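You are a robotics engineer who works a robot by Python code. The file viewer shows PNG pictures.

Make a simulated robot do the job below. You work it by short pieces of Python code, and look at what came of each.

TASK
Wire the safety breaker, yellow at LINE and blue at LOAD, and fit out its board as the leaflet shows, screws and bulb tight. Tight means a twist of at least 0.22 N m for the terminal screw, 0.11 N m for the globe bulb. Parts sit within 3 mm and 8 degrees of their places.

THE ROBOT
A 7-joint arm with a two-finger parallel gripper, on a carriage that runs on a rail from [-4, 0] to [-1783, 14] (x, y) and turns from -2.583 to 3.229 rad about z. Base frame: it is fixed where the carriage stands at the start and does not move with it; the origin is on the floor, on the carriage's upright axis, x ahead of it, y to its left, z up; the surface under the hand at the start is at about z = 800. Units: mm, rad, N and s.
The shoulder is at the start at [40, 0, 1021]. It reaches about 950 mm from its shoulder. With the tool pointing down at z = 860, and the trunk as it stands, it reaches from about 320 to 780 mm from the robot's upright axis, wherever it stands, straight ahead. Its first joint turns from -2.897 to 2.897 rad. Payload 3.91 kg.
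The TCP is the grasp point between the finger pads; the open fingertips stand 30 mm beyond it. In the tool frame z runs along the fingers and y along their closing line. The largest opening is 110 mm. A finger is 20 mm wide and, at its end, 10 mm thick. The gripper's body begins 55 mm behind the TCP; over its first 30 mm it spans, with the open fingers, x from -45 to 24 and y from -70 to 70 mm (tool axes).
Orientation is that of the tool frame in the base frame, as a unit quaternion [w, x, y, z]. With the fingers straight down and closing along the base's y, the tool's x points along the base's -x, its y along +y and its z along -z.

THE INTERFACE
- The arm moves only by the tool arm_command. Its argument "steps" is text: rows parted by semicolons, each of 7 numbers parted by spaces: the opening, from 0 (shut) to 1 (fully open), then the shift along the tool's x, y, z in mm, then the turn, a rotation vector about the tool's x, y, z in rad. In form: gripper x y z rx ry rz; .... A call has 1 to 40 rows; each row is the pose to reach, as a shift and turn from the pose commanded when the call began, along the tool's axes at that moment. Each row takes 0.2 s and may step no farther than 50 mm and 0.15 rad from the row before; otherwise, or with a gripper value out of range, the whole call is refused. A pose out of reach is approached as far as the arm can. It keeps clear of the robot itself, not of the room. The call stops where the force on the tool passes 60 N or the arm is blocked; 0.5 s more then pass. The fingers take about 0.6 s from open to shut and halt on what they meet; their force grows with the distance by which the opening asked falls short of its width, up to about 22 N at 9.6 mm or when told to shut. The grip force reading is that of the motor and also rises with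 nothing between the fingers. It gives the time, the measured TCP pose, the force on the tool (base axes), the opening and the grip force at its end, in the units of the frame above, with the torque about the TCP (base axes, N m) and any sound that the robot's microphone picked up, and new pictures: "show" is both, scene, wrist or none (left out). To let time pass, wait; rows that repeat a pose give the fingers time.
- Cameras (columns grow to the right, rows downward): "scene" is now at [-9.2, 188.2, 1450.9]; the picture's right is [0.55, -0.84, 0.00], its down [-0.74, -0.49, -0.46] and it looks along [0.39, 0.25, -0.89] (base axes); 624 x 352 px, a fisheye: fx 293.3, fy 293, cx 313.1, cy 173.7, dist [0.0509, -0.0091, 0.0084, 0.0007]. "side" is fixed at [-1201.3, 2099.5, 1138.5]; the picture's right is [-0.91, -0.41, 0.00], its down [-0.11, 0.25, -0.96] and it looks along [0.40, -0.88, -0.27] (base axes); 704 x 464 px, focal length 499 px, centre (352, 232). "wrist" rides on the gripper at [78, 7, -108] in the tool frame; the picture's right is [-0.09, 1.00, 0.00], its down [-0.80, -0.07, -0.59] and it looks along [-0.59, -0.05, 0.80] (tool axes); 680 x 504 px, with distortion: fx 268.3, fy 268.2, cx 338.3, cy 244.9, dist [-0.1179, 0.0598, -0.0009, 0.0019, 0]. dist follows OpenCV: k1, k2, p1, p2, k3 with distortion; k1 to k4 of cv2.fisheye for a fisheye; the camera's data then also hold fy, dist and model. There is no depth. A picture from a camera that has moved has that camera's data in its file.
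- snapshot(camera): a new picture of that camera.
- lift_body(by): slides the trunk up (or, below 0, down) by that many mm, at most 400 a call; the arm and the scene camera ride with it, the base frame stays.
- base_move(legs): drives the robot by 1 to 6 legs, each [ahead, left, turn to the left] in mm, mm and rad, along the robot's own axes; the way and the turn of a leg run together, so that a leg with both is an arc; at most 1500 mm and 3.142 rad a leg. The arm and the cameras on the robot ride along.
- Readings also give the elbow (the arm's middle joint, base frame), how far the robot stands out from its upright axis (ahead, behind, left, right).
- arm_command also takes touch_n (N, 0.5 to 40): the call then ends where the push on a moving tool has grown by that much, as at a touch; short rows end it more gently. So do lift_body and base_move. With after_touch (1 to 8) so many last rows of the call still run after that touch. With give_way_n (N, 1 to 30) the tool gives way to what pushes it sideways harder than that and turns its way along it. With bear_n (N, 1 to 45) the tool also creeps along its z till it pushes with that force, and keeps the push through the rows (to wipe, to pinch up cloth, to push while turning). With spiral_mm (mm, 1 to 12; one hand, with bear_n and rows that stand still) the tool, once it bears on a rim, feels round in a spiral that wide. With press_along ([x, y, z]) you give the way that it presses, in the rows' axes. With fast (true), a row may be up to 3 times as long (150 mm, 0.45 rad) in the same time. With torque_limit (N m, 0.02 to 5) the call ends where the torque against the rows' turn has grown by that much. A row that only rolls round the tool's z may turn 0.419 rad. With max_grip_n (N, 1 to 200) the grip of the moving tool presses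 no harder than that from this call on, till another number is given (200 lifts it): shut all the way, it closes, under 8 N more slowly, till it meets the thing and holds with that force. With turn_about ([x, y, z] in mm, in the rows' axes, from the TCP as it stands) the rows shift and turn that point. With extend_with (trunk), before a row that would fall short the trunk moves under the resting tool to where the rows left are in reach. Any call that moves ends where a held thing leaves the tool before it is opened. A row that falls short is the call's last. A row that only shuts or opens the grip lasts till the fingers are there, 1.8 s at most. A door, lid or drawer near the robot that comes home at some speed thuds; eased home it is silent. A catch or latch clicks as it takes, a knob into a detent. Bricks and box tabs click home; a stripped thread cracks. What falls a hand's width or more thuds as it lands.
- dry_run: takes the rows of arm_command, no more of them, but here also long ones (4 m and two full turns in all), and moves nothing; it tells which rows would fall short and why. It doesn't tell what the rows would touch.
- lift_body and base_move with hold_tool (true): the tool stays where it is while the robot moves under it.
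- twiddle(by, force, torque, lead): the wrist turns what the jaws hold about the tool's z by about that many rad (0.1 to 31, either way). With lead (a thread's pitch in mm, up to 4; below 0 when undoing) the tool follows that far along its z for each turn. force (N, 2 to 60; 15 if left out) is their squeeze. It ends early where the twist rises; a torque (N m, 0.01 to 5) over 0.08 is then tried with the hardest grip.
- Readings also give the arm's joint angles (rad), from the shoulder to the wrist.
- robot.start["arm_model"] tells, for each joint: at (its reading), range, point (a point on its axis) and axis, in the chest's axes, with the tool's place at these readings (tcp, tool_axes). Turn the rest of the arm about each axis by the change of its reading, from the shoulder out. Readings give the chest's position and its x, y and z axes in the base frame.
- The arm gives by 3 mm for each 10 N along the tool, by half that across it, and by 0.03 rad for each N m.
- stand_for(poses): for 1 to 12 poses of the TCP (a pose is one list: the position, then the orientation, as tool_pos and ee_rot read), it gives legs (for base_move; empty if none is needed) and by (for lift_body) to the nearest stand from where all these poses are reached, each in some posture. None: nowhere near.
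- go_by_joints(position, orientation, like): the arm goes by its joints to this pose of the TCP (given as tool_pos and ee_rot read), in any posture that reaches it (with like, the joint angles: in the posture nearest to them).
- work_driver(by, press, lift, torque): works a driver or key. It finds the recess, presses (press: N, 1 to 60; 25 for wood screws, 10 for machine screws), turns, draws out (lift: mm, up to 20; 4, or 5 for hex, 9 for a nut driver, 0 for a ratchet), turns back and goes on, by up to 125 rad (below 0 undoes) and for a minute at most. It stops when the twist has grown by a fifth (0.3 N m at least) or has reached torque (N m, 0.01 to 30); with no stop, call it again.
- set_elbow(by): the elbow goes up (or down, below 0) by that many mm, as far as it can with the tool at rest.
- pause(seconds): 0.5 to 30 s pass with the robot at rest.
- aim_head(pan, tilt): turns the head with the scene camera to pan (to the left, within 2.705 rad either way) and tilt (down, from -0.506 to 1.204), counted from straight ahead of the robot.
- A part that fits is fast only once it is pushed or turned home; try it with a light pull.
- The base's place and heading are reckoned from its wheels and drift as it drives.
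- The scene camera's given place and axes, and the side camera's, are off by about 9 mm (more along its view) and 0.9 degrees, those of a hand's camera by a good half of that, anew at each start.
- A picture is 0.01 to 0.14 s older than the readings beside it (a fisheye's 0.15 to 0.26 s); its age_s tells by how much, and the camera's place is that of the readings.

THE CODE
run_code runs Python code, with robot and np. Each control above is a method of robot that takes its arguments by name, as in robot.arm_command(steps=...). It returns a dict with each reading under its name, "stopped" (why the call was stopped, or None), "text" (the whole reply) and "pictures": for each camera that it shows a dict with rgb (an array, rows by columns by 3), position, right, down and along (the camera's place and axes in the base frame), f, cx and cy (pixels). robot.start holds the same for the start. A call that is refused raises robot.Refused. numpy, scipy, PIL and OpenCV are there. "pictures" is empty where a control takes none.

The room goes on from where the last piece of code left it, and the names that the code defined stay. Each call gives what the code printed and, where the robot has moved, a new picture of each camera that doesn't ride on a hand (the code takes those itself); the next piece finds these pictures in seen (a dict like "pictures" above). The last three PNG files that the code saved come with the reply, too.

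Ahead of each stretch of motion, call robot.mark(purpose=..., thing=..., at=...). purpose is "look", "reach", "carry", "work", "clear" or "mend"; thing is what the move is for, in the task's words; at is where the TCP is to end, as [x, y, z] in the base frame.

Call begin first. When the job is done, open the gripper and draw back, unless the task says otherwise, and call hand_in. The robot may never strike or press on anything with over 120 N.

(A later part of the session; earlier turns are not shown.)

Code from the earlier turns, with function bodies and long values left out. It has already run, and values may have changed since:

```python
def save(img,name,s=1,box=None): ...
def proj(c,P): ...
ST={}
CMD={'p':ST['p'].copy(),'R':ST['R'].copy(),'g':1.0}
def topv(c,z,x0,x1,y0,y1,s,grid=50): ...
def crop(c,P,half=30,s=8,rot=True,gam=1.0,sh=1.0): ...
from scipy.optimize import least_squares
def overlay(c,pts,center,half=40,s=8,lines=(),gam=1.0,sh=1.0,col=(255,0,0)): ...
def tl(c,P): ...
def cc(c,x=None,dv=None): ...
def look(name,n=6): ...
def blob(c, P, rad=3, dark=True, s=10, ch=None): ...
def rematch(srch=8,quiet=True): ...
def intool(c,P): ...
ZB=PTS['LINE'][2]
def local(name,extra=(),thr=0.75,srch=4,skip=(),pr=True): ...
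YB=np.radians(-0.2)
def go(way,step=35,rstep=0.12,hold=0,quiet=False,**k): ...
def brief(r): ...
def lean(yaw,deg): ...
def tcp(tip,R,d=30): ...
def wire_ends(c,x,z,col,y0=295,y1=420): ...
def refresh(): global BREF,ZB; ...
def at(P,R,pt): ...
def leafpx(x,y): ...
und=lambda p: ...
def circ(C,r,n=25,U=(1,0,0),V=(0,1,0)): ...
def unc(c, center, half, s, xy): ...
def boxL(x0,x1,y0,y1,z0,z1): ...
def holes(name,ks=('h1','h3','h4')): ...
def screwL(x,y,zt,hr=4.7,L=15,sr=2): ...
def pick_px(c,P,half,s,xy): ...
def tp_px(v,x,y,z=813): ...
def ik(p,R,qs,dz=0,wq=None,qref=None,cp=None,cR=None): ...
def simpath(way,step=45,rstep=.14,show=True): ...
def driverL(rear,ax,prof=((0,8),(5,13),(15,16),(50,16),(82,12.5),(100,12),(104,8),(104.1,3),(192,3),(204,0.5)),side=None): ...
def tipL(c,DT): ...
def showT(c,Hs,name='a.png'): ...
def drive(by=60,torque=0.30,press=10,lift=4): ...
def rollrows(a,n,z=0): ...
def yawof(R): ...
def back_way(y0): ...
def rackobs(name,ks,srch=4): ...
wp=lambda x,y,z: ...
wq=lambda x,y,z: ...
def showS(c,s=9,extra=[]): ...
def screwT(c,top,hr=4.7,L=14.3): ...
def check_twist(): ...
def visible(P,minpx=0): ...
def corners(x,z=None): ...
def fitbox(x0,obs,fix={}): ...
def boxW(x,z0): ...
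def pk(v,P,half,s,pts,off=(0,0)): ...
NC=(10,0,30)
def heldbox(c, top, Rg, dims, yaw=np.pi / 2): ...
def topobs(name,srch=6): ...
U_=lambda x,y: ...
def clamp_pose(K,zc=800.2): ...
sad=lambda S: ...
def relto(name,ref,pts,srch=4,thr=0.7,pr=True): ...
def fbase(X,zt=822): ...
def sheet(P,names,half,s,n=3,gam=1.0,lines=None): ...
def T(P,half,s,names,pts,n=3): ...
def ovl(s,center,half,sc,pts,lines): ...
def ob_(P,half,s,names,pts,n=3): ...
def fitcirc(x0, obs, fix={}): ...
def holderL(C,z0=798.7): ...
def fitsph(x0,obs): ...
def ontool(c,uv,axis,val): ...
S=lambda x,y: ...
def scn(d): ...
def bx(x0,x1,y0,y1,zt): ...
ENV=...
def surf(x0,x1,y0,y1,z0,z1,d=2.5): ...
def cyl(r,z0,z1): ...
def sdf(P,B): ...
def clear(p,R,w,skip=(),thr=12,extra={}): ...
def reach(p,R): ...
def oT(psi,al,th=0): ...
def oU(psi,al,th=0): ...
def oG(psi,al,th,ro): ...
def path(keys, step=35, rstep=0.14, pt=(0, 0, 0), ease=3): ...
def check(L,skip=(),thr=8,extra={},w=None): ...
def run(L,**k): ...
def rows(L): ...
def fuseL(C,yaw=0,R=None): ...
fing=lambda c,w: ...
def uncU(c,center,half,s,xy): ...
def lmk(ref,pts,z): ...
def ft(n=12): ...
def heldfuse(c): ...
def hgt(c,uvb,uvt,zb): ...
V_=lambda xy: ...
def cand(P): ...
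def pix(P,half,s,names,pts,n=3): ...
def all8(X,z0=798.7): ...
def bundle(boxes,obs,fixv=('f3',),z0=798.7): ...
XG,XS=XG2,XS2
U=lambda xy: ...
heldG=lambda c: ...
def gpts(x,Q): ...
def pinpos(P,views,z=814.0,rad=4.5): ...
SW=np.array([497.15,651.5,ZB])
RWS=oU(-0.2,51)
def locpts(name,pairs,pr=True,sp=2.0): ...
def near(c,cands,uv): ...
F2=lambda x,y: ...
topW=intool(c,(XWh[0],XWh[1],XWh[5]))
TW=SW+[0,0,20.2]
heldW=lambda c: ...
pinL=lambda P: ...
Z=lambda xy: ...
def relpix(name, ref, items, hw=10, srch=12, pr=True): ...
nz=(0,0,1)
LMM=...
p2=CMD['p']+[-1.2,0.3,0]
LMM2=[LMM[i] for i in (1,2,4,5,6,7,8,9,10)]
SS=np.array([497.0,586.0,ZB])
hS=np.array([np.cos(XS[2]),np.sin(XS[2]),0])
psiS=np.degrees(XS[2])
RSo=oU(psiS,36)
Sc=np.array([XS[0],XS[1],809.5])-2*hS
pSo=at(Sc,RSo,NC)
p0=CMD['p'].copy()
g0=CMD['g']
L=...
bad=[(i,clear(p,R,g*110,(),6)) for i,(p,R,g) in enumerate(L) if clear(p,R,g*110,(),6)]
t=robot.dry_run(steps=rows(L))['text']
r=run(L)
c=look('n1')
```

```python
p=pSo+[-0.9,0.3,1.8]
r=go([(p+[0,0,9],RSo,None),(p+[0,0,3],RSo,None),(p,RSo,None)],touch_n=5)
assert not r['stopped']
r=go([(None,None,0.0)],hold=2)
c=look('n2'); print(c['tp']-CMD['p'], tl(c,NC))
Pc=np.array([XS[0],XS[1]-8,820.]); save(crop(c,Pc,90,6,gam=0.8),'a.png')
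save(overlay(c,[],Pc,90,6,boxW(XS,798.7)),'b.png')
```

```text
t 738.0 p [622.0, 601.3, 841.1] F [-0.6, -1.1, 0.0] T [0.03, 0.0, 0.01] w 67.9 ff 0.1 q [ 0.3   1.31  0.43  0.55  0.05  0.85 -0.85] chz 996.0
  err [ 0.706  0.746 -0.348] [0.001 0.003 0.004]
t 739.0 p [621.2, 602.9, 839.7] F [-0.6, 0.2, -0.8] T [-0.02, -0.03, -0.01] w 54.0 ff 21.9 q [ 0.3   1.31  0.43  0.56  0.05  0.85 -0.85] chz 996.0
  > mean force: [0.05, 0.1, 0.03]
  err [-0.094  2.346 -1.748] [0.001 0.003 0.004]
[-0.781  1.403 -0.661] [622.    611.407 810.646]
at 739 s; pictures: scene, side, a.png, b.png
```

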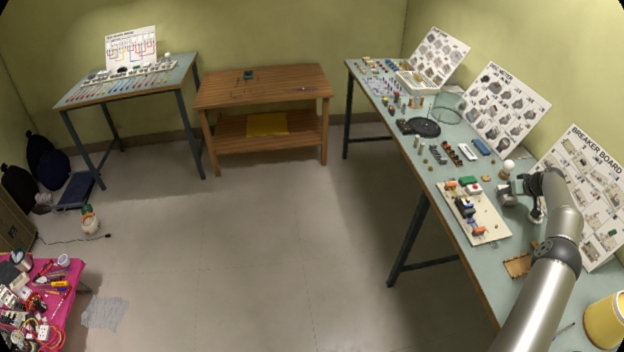

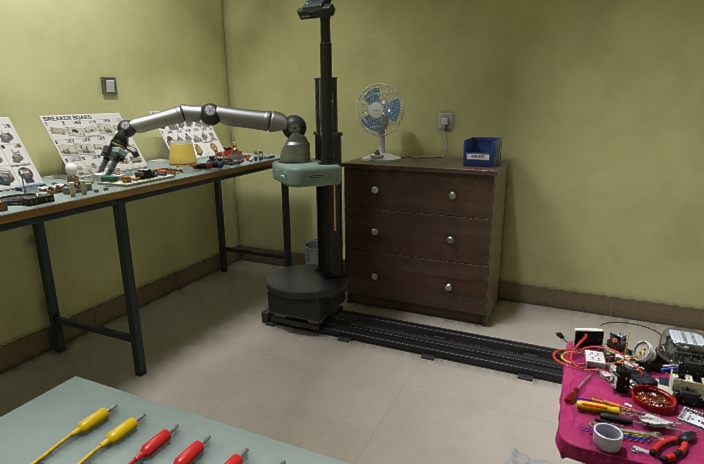

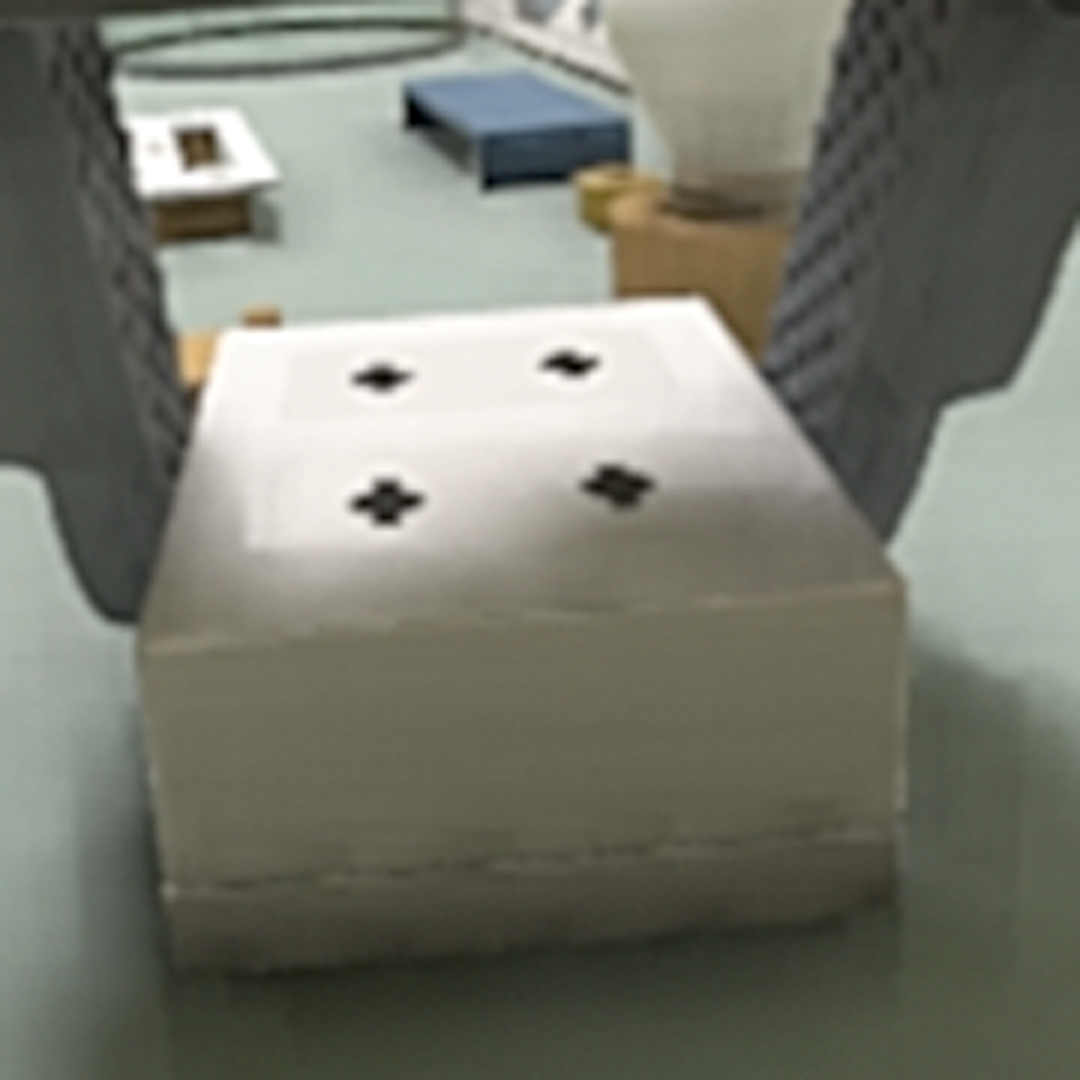

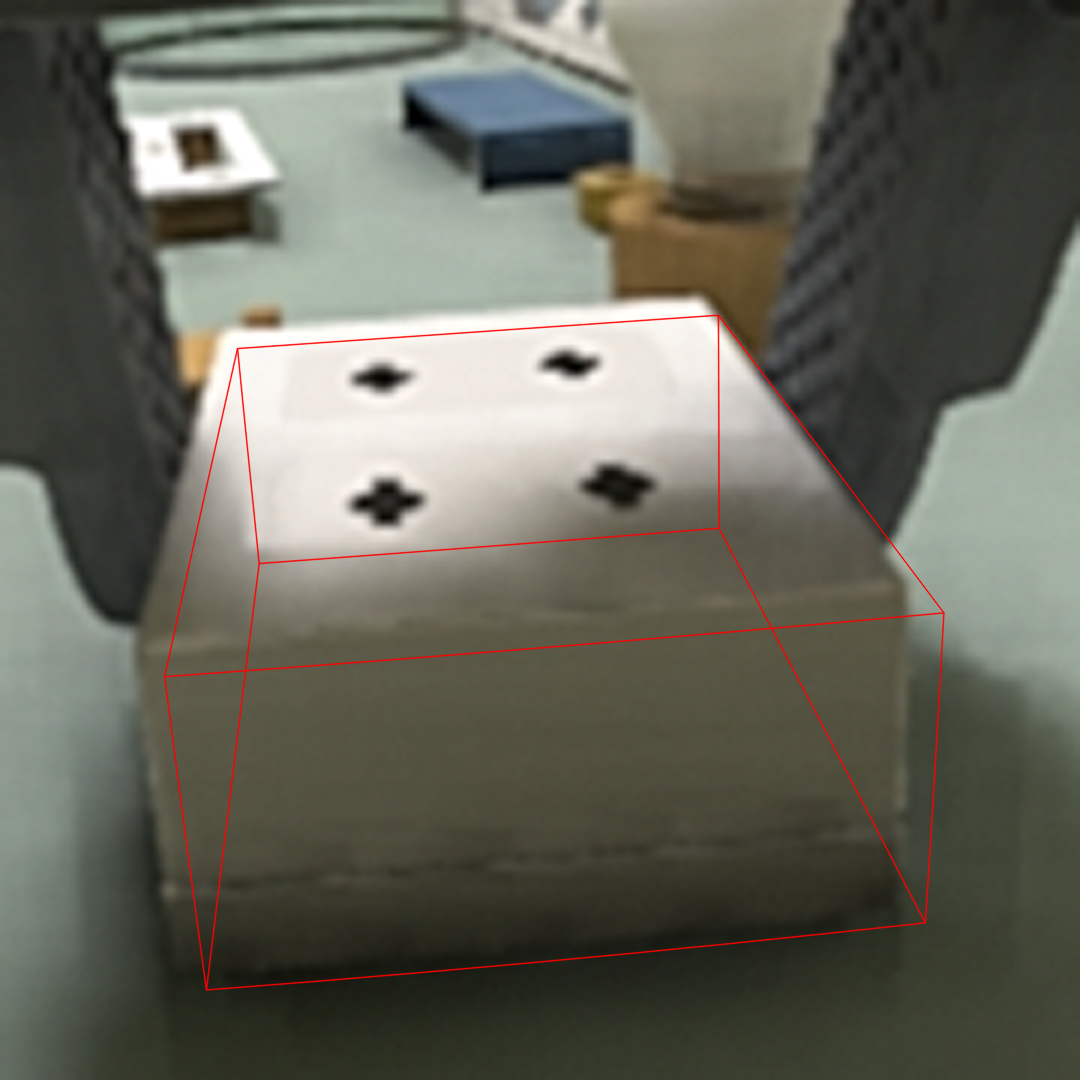

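```python
U=lambda xy:unc(c,Pc,90,6,xy)
tops=[(141,650),(906,581),(703,295),(224,330)]; bots=[(176,978),(897,908)]
def resS(x):
    T_=corners(x[:6]); B_=corners(x[:6],x[5]-x[6]); o=[]
    for p_ in tops: o+=list(proj(c,near(c,T_,U(p_)))-U(p_))
    for p_ in bots: o+=list(0.6*(proj(c,near(c,B_,U(p_)))-U(p_)))
    return np.r_[np.array(o)/0.3,(x[4]-54.25)/0.1,(x[3]-74.3)/0.4]
sol=least_squares(resS,np.r_[XS+[-1.5,1,0,0,0,1],26.5],x_scale=[1,1,.03,1,1,1,1],loss='soft_l1'); xs=sol.x; print(xs,np.degrees(xs[2]),sol.fun.round(1))
topS=intool(c,(xs[0],xs[1],xs[5])); HS=xs[6]; print(topS,HS)
LvS=oU(0,36); RSS=oU(89.8,36); TS=SS+[0,0,HS]; ENV.pop('socket')
held=dict(held=topS+surf(-37.2,37.2,-27.2,27.2,-HS,0,3)@LvS)
t0=CMD['p']+RSo@topS
L=path([[*t0,psiS,36,0,0,0],[*(t0+[0,0,16]),psiS,36,0,0,0],[*(t0+[-20,-6,36]),82,36,0,0,0],[*(TS+[35,-6,27]),88,36,0,0,0],[*(TS+[0,-1,20]),89.8,36,0,0,0]],step=30,rstep=0.135,pt=topS)
check(L,thr=10,extra=held,w=54)
```

```text
[622.612 612.884   1.399  74.283  54.251 827.295  27.994] 80.13061386069863 [ 0.7  3.5 -3.1 -1.2  1.4 -1.2  0.1  0.3 -3.1  1.3  0.7 -0.8  0.  -0. ]
[-1.056 -0.312 17.454] 27.99376740638395
0 [621. 601. 856.] (730.6, 1021) [ 0.3  1.3  0.4  0.6  0.   0.9 -0.8] 0.0 []
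1 [606. 596. 877.] (717.3, 1042) [ 0.3  1.2  0.4  0.7  0.1  0.8 -0.8] 0.0 []
2 [580. 585. 878.] (693.9, 1044) [ 0.4  1.1  0.5  0.9  0.1  0.7 -0.9] 0.0 []
3 [554. 575. 878.] (670.4, 1044) [ 0.4  1.   0.5  1.1  0.1  0.7 -0.9] 0.0 []
4 [526. 569. 878.] (648.8, 1044) [ 0.4  1.   0.5  1.2  0.1  0.6 -1. ] 0.0 []
5 [508. 570. 876.] (637.3, 1042) [ 0.4  0.9  0.5  1.3  0.1  0.6 -1. ] 0.0 []
6 [499. 572. 873.] (632.8, 1039) [ 0.4  0.9  0.6  1.3  0.1  0.6 -1. ] 0.0 []
7 [497. 574. 872.] (632.1, 1037) [ 0.4  0.9  0.6  1.3  0.1  0.6 -1. ] 0.0 []
every row is in reach
at 739 s; pictures: scene, side
```

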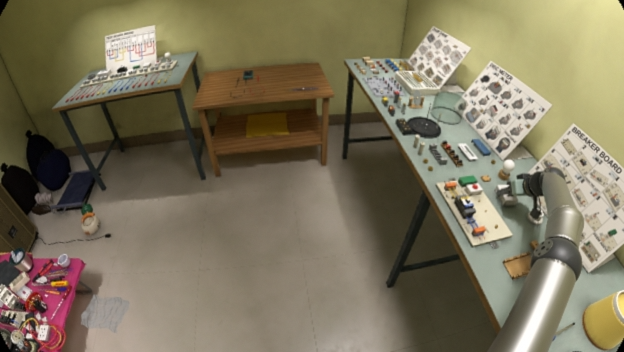

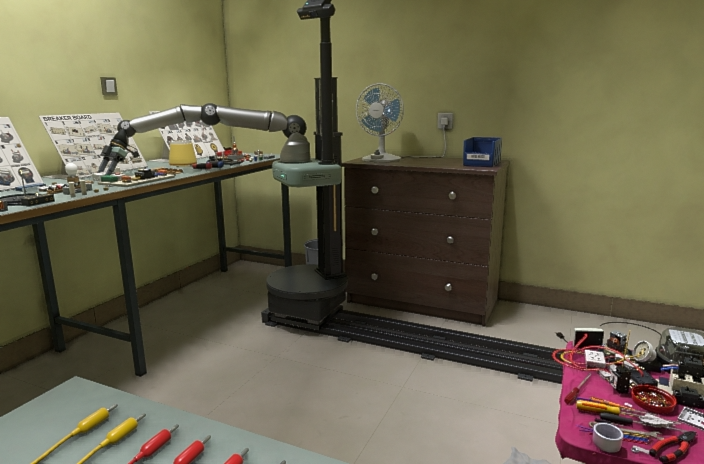

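```python
robot.mark(purpose="carry",thing="socket",at=[float(v) for v in at(TS,RSS,topS)])
r=run([(CMD['p']+[0,0,4],RSo,0.0)]+L+[L[-1]])
c=look('o1'); print(c['tp']-CMD['p'], tl(c,topS))
c=local('o1'); print(tl(c,topS))
save(np.rot90(c['rgb'],2).copy(),'a.png',2)
heldS=lambda c:heldbox(c,topS,LvS,(74.3,54.25,HS),0)
save(overlay(c,[],SS+[0,-35,15],110,5,heldS(c)+pinL((496.95,564))+[circ((496.7,498,z_),5) for z_ in (ZB,818)]),'b.png')
```

```text
t 741.1 p [495.9, 575.8, 870.3] F [1.0, 0.0, -0.9] T [-0.02, 0.0, 0.0] w 54.0 ff 21.7 q [ 0.43  0.94  0.54  1.3   0.08  0.55 -0.96] chz 996.0
  err [-0.749  1.913 -1.293] [-0.    -0.    -0.001]
[-0.275  1.223 -1.103] [496.774 586.207 856.979]
o1 dv [0. 0. 0. 0. 0. 0.] {} tp [496.373 575.11  870.49 ] tp-cmd [-0.275  1.223 -1.103] rot [-0.06  -0.067 -0.173]
[496.774 586.207 856.979]
at 741 s; pictures: scene, side, a.png, b.png
```

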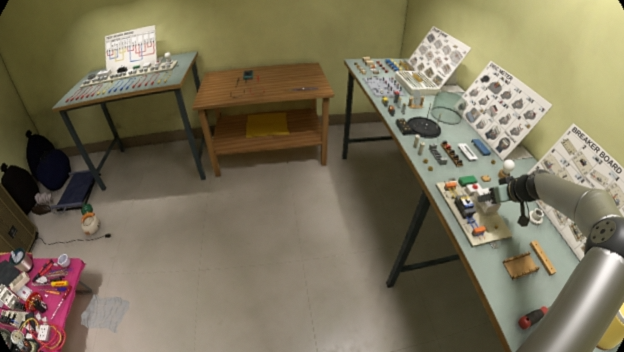

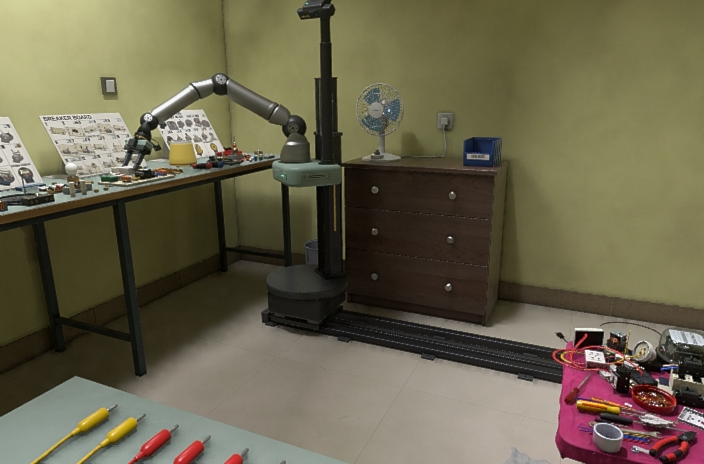

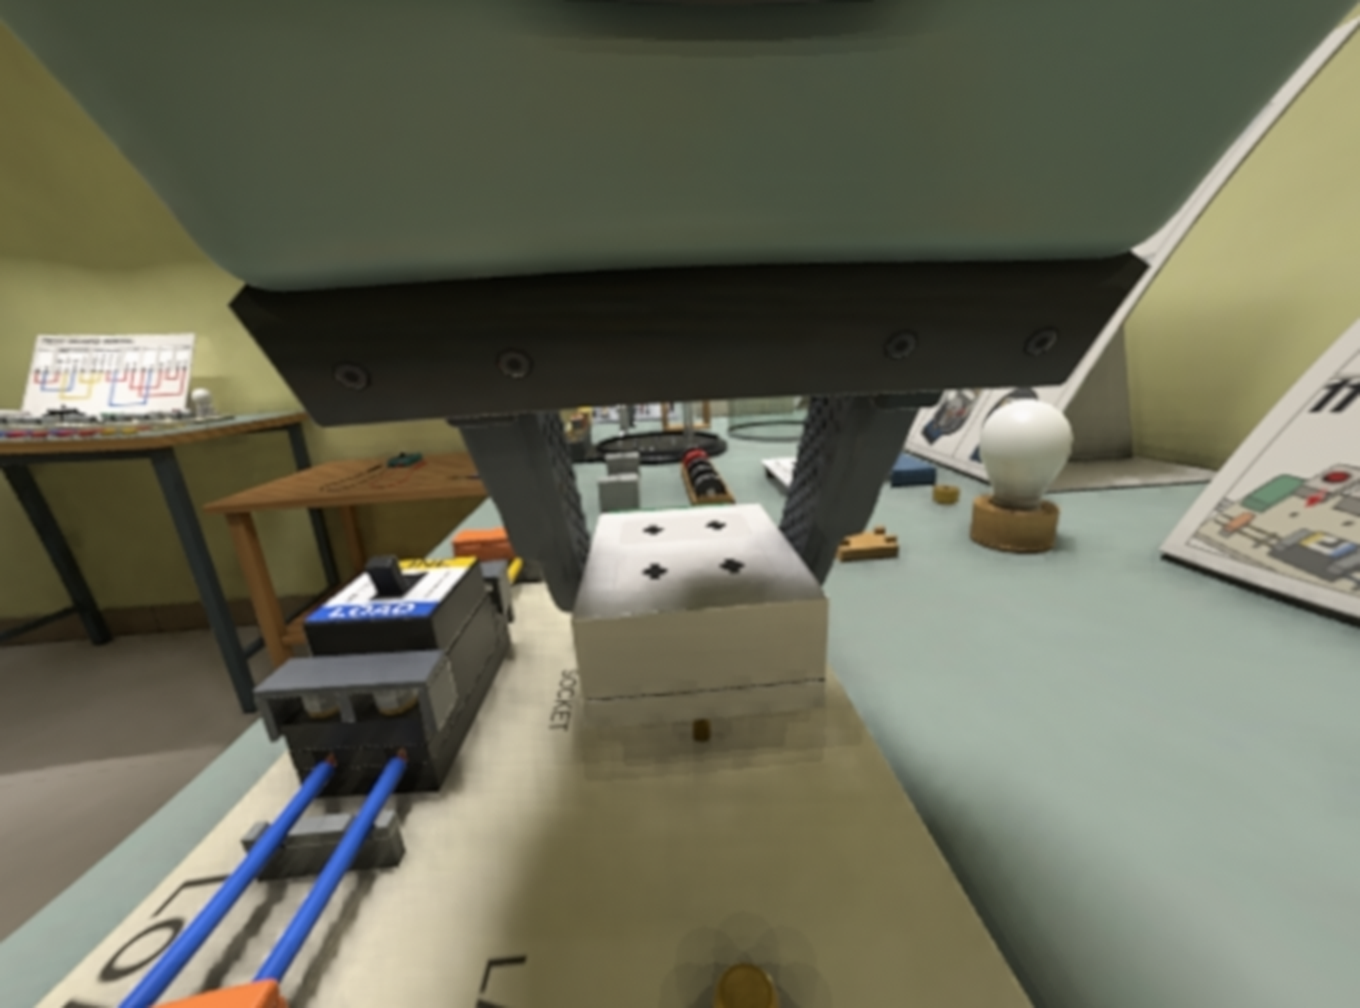

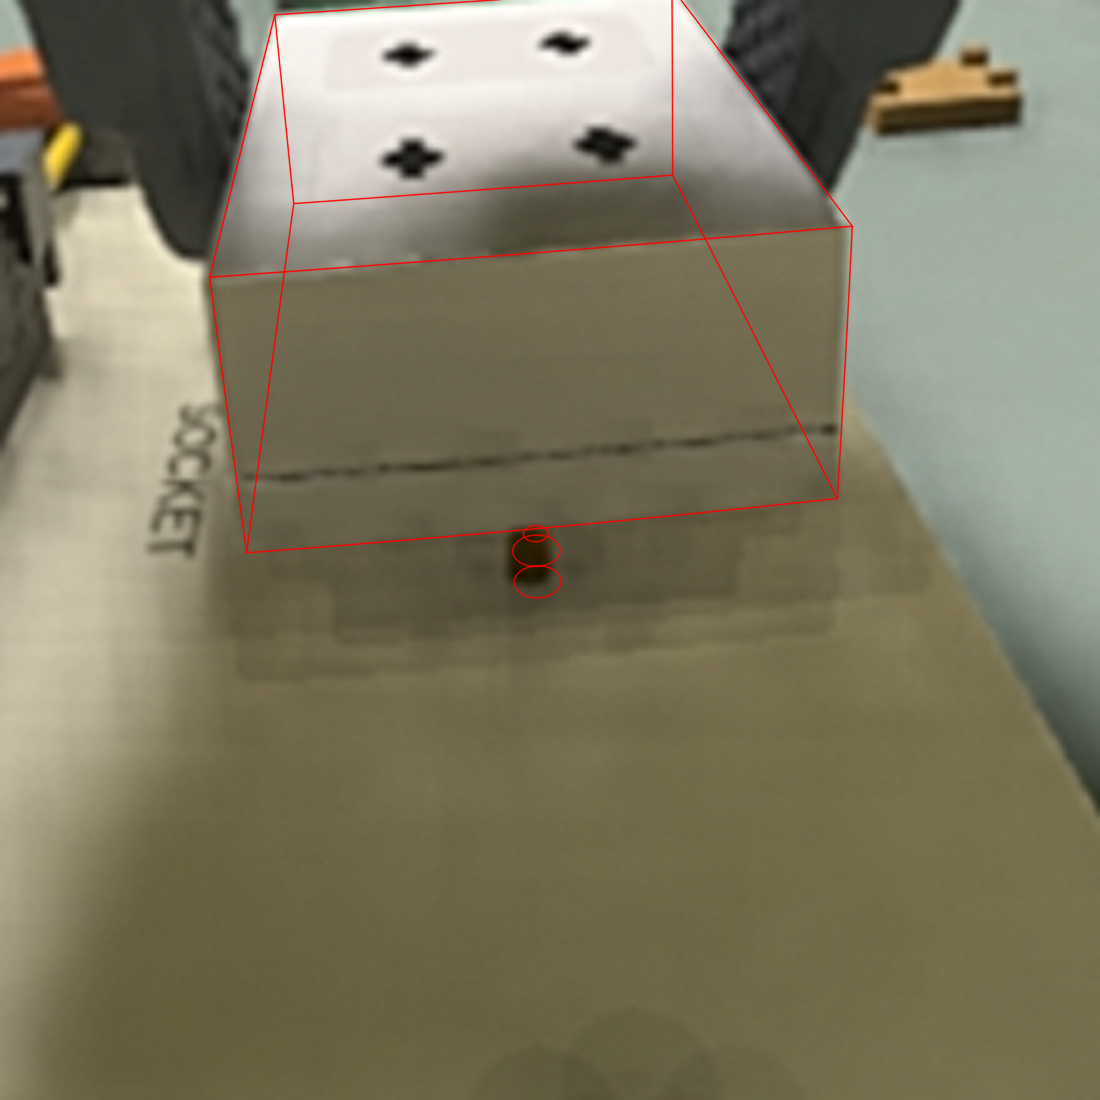

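```python
P3_=(497.0,607.9); P4_=(496.9,563.9); P5_=(496.7,498.0)
lampL=lambda P:[circ((P[0],P[1],z_),5) for z_ in (ZB,817)]
ims=[overlay(cc(n),[],(*P,813),20,8,pinL(P) if P!=P5_ else lampL(P)) for n,P in [('f3',P3_),('k1',P3_),('i4',P3_),('m1',P3_),('g3',P4_),('g6',P4_),('i4',P4_),('d4',P4_),('g3',P5_),('g6',P5_),('i4',P5_),('f1',P5_)]]
save(np.vstack([np.hstack(ims[i:i+4]) for i in (0,4,8)]),'a.png')
c=cc('o1'); g3=cc('g3')
save(np.hstack([topv(c,ZB,375,545,490,620,5),topv(g3,ZB,375,545,490,620,5)]),'b.png')
```

```text
at 741 s; pictures: a.png, b.png
```

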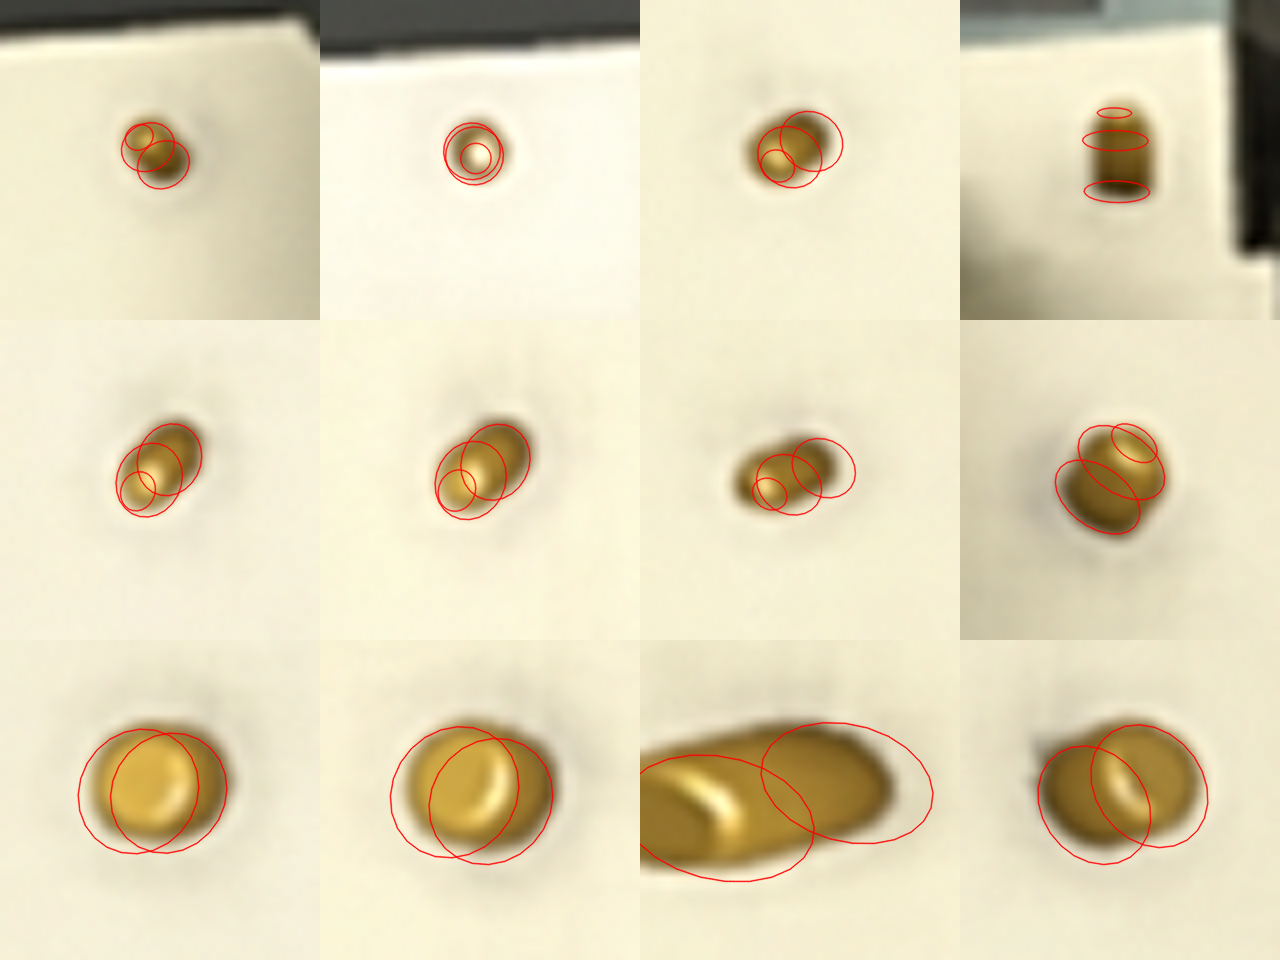

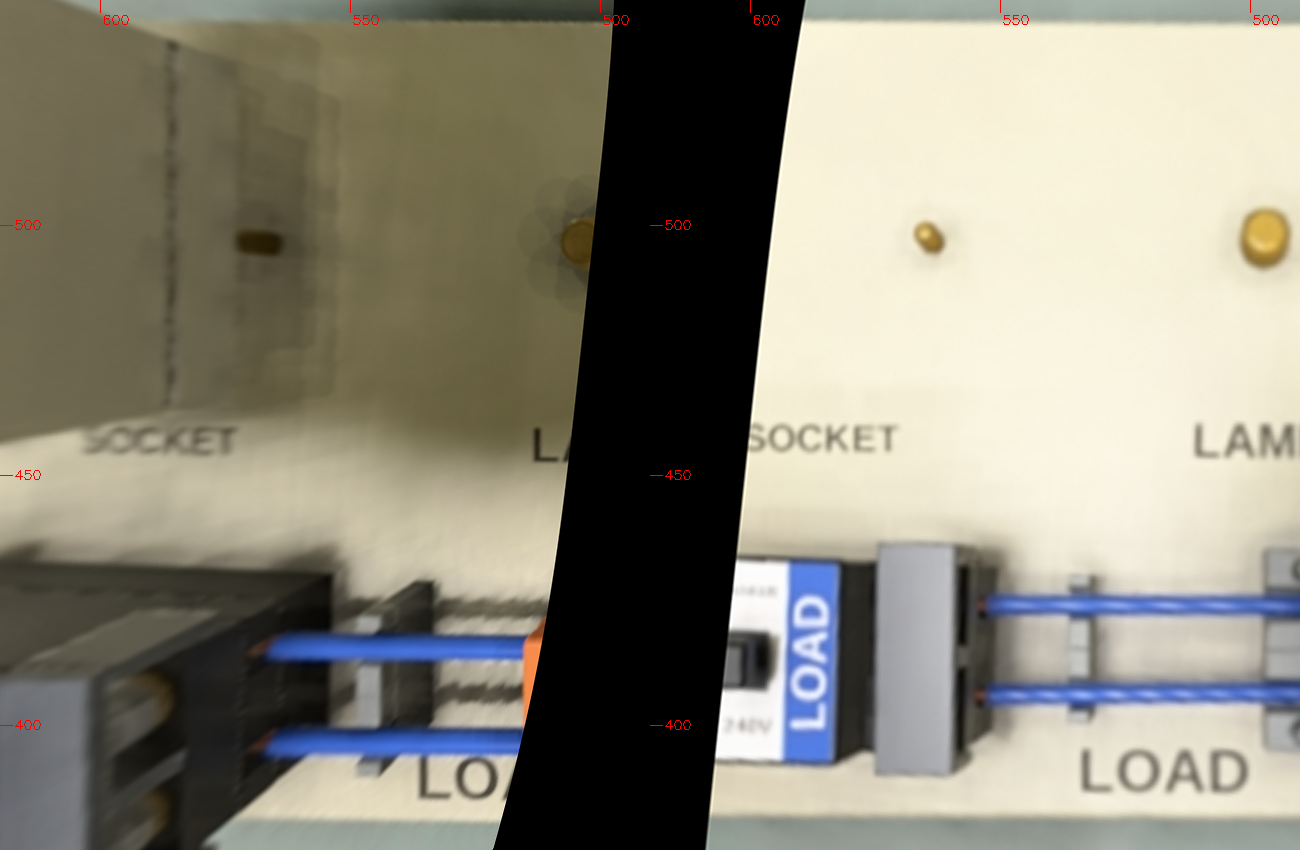

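```python
SS[:2]=[496.9,585.7]; TS=SS+[0,0,HS]
LMO=[(457,578.5,ZB,6),(457,587,ZB,6),(456.7,508.3,ZB,3),(390.5,528,ZB,5)]
c=relto('o1','g3',LMO,srch=5,thr=0.6); print(tl(c,topS),TS)
save(np.hstack([topv(c,ZB,375,545,490,620,5),topv(g3,ZB,375,545,490,620,5)]),'b.png')
save(overlay(c,[],SS+[0,-20,8],40,12,heldS(c)+pinL((496.8,563.7))),'a.png')
```

```text
o1 dv [ 0.003 -0.001  0.002  0.523 -1.782 -0.627] {0: (0.3, 0.9), 1: (0.4, 0.85), 2: (0.3, 0.95), 3: (0.1, 0.95)} tp [496.896 573.328 869.863] tp-cmd [ 0.247 -0.559 -1.73 ]
[497.288 584.47  856.388] [496.9   585.7   838.093]
at 741 s; pictures: b.png, a.png
```

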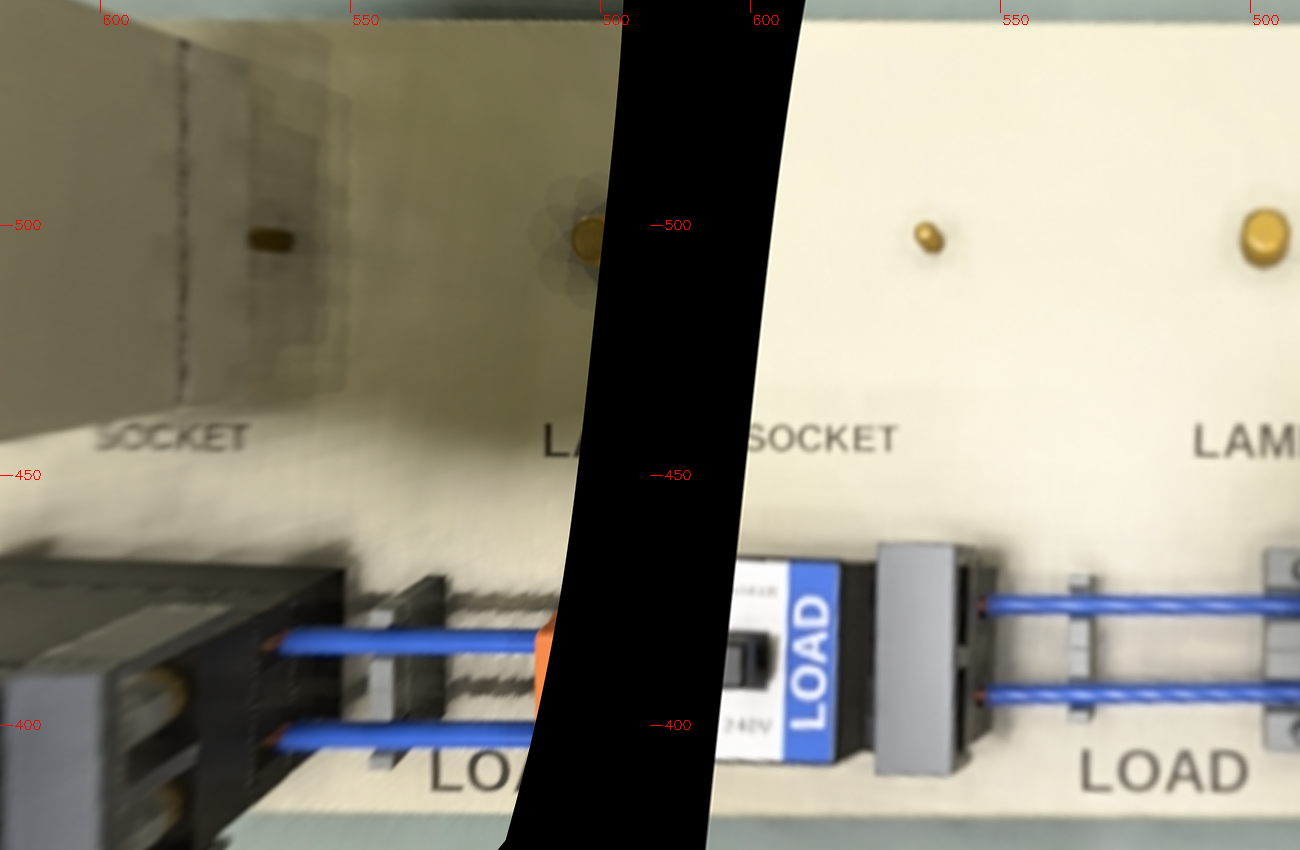

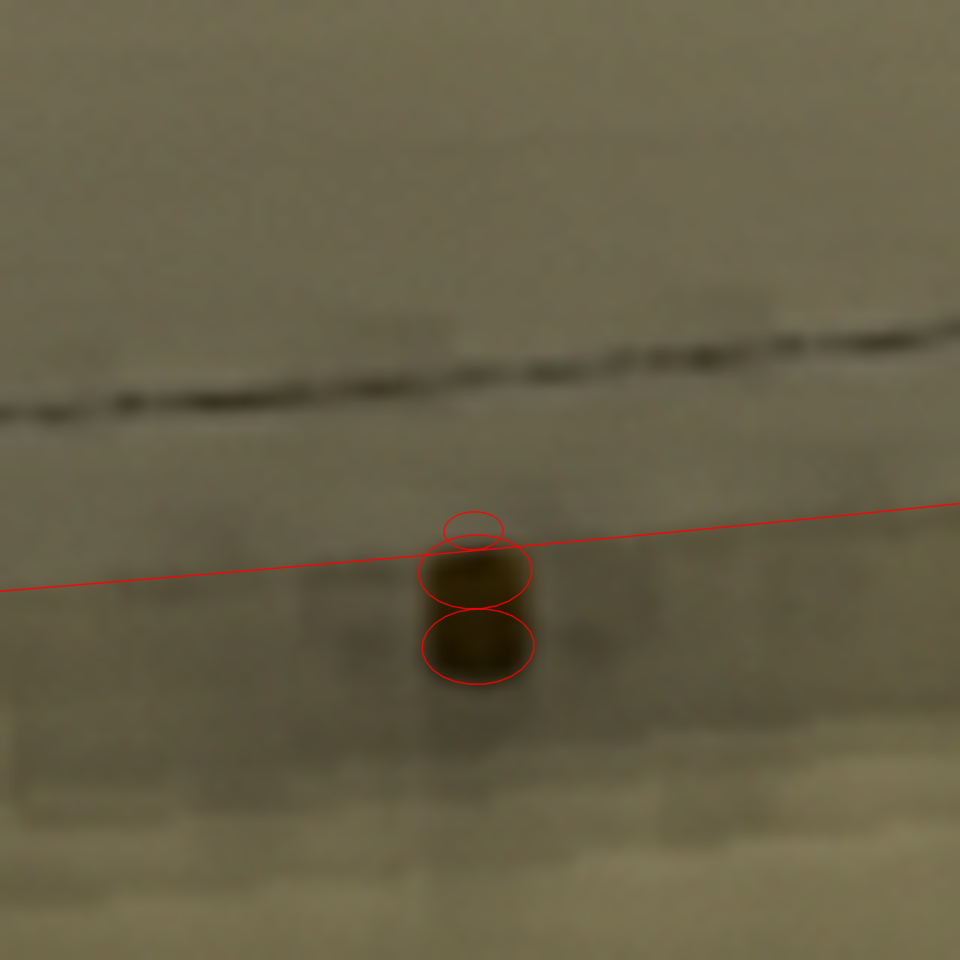

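```python
pe=CMD['p']+TS-tl(c,topS)
robot.mark(purpose="work",thing="socket",at=[float(v) for v in pe])
r=go([(pe+[0,0,z],RSS,None) for z in (14,10.5,9,8.5)],touch_n=4)
LMO2=[((457,578.5,ZB),nz,7),((456.7,508.3,ZB),nz,4),((390.5,526,ZB),nz,6),((496.3,497.3,816.5),nz,6),((416,572,850),nz,9),((416,533,822),nz,6),((691,688,812),(0,-1,0),22),((752,668,805),(-1,-1,0),14),((601,698.5,803),(0,-1,0),14)]
c=look('o2'); c=relpix('o2','o1',LMO2); print(tl(c,topS),TS)
```

```text
t 742.3 p [496.7, 575.9, 860.5] F [-0.4, 1.4, -0.1] T [-0.03, 0.03, -0.01] w 54.0 ff 22.1 q [ 0.43  0.96  0.54  1.3   0.08  0.53 -0.96] chz 996.0
  err [ 0.439  0.783 -1.298] [-0.    -0.002 -0.005]
o2 dv [-0.    -0.001  0.004  1.63  -1.508 -0.282] [0.0, 0.9, 0.3, 20.7, 0.4, 0.2, 0.6, 0.3] tp-cmd [ 1.2   -0.996 -2.188]
[497.867 585.224 846.104] [496.9   585.7   838.093]
at 742 s; pictures: scene, side
```

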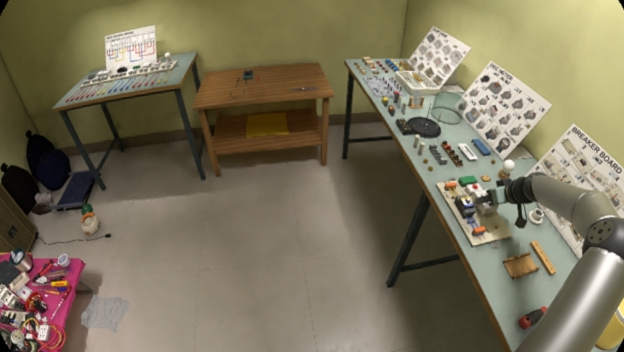

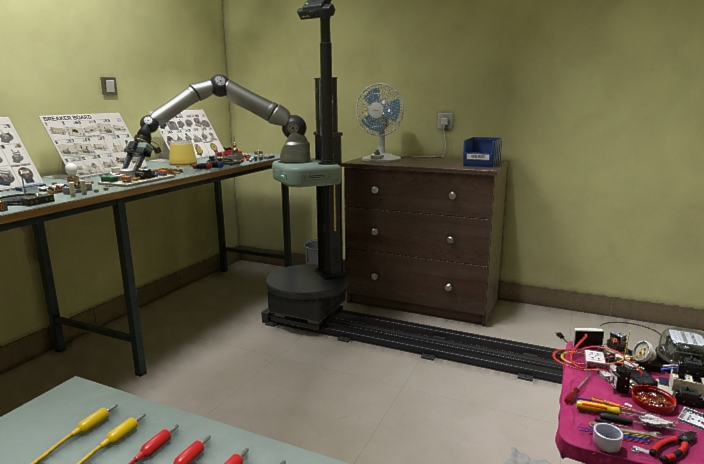

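```python
pe=CMD['p']+(TS-tl(c,topS))*[0.85,0.9,1]
r=go([(pe+[0,0,z],RSS,None) for z in (7.5,6,4.5,3,1,-1,-3,-4.5)],touch_n=8)
LMO2.pop(3)
c=look('o3'); c=relpix('o3','o2',LMO2); print(tl(c,topS),TS,CMD['p']-pe)
if tl(c,topS)[2]<TS[2]+2.0:
    p2=CMD['p'].copy(); zc=(ST['p']-CMD['p'])[2]
    r=go([(p2+[0,0,zc-z],RSS,None) for z in (4,7,8.5)],hold=1)
    c=look('o4'); c=relpix('o4','o3',LMO2); print(tl(c,topS),TS)
save(overlay(c,[],SS+[0,-25,15],100,5,heldS(c)+boxW(np.array([*SS[:2],np.pi/2+YB,74.3,54.25,838]),ZB)[1:2]),'b.png')
```

```text
t 744.1 p [494.9, 575.3, 857.0] F [0.7, -0.2, 0.2] T [0.04, -0.04, 0.0] w 54.0 ff 21.7 q [ 0.43  0.96  0.55  1.31  0.08  0.52 -0.96] chz 995.9
  > stopped in row 6: the force on the tool changed by as much as was asked; the commanded pose now lies on the row's line, as far along as the tool got
  err [-0.539 -0.245  0.   ] [-0.    -0.002 -0.005]
o3 dv [-0.    -0.002  0.002 -0.337 -1.516 -0.822] [0.4, 0.0, 0.1, 0.2, 0.1, 0.2, 0.1, 0.2] tp-cmd [ 0.587 -1.518  0.071]
[496.426 585.167 843.595] [496.9   585.7   838.093] [0.    0.    3.213]
at 744 s; pictures: scene, side, b.png
```

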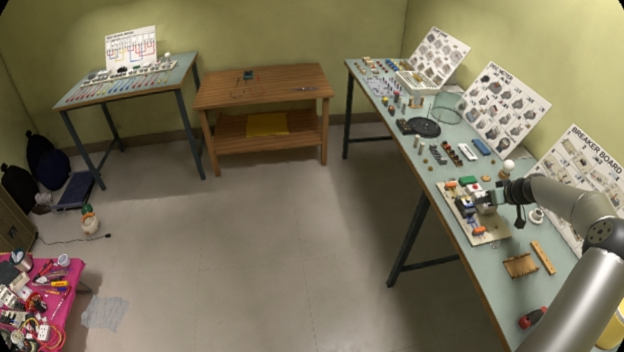

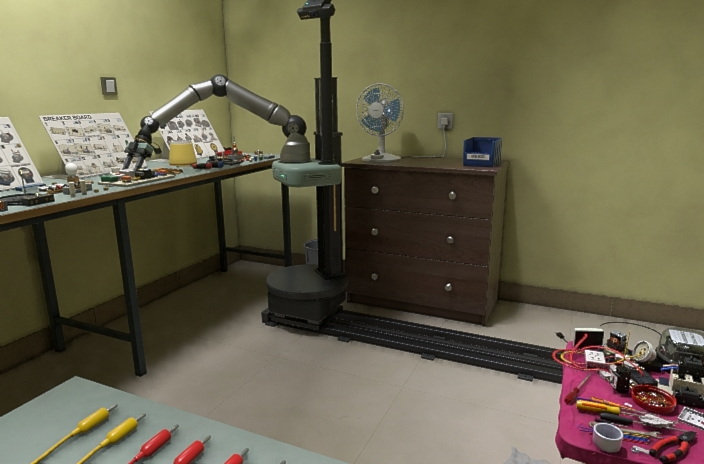

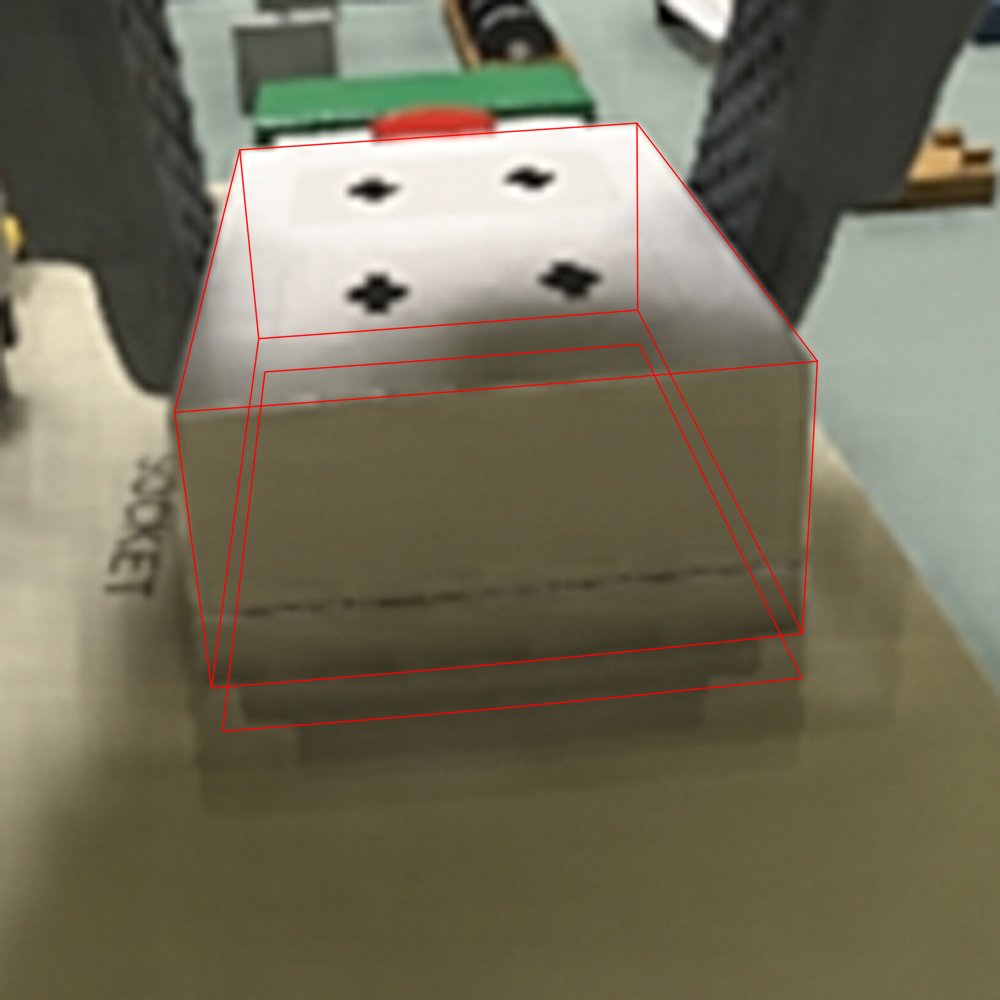

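```python
import inspect
print(ST['p'],ST['r'].keys())
c=cc('o3')
save(np.rot90(c['rgb'],2).copy(),'a.png',2)
save(overlay(c,[],tl(c,topS),110,5,heldS(c)+pinL((497.0,607.7))+pinL((496.8,563.7))),'b.png')
print(LMO2)
```

```text
[494.9 575.3 857. ] dict_keys(['stopped', 'text', 'clock', 'tool_pos', 'ee_rot', 'wrist_force', 'torque', 'gripper_width', 'finger_force', 'joint angles', 'elbow', "joints allow a turn about the tool's z of", 'trunk travel left (down, up)', 'robot x, y, heading', 'stands out', 'chest position', 'chest axes', 'head pan, tilt', 'stopped in row 6', 'pictures'])
[((457, 578.5, np.float64(810.0994404570474)), (0, 0, 1), 7), ((456.7, 508.3, np.float64(810.0994404570474)), (0, 0, 1), 4), ((390.5, 526, np.float64(810.0994404570474)), (0, 0, 1), 6), ((416, 572, 850), (0, 0, 1), 9), ((416, 533, 822), (0, 0, 1), 6), ((691, 688, 812), (0, -1, 0), 22), ((752, 668, 805), (-1, -1, 0), 14), ((601, 698.5, 803), (0, -1, 0), 14)]
at 744 s; pictures: a.png, b.png
```

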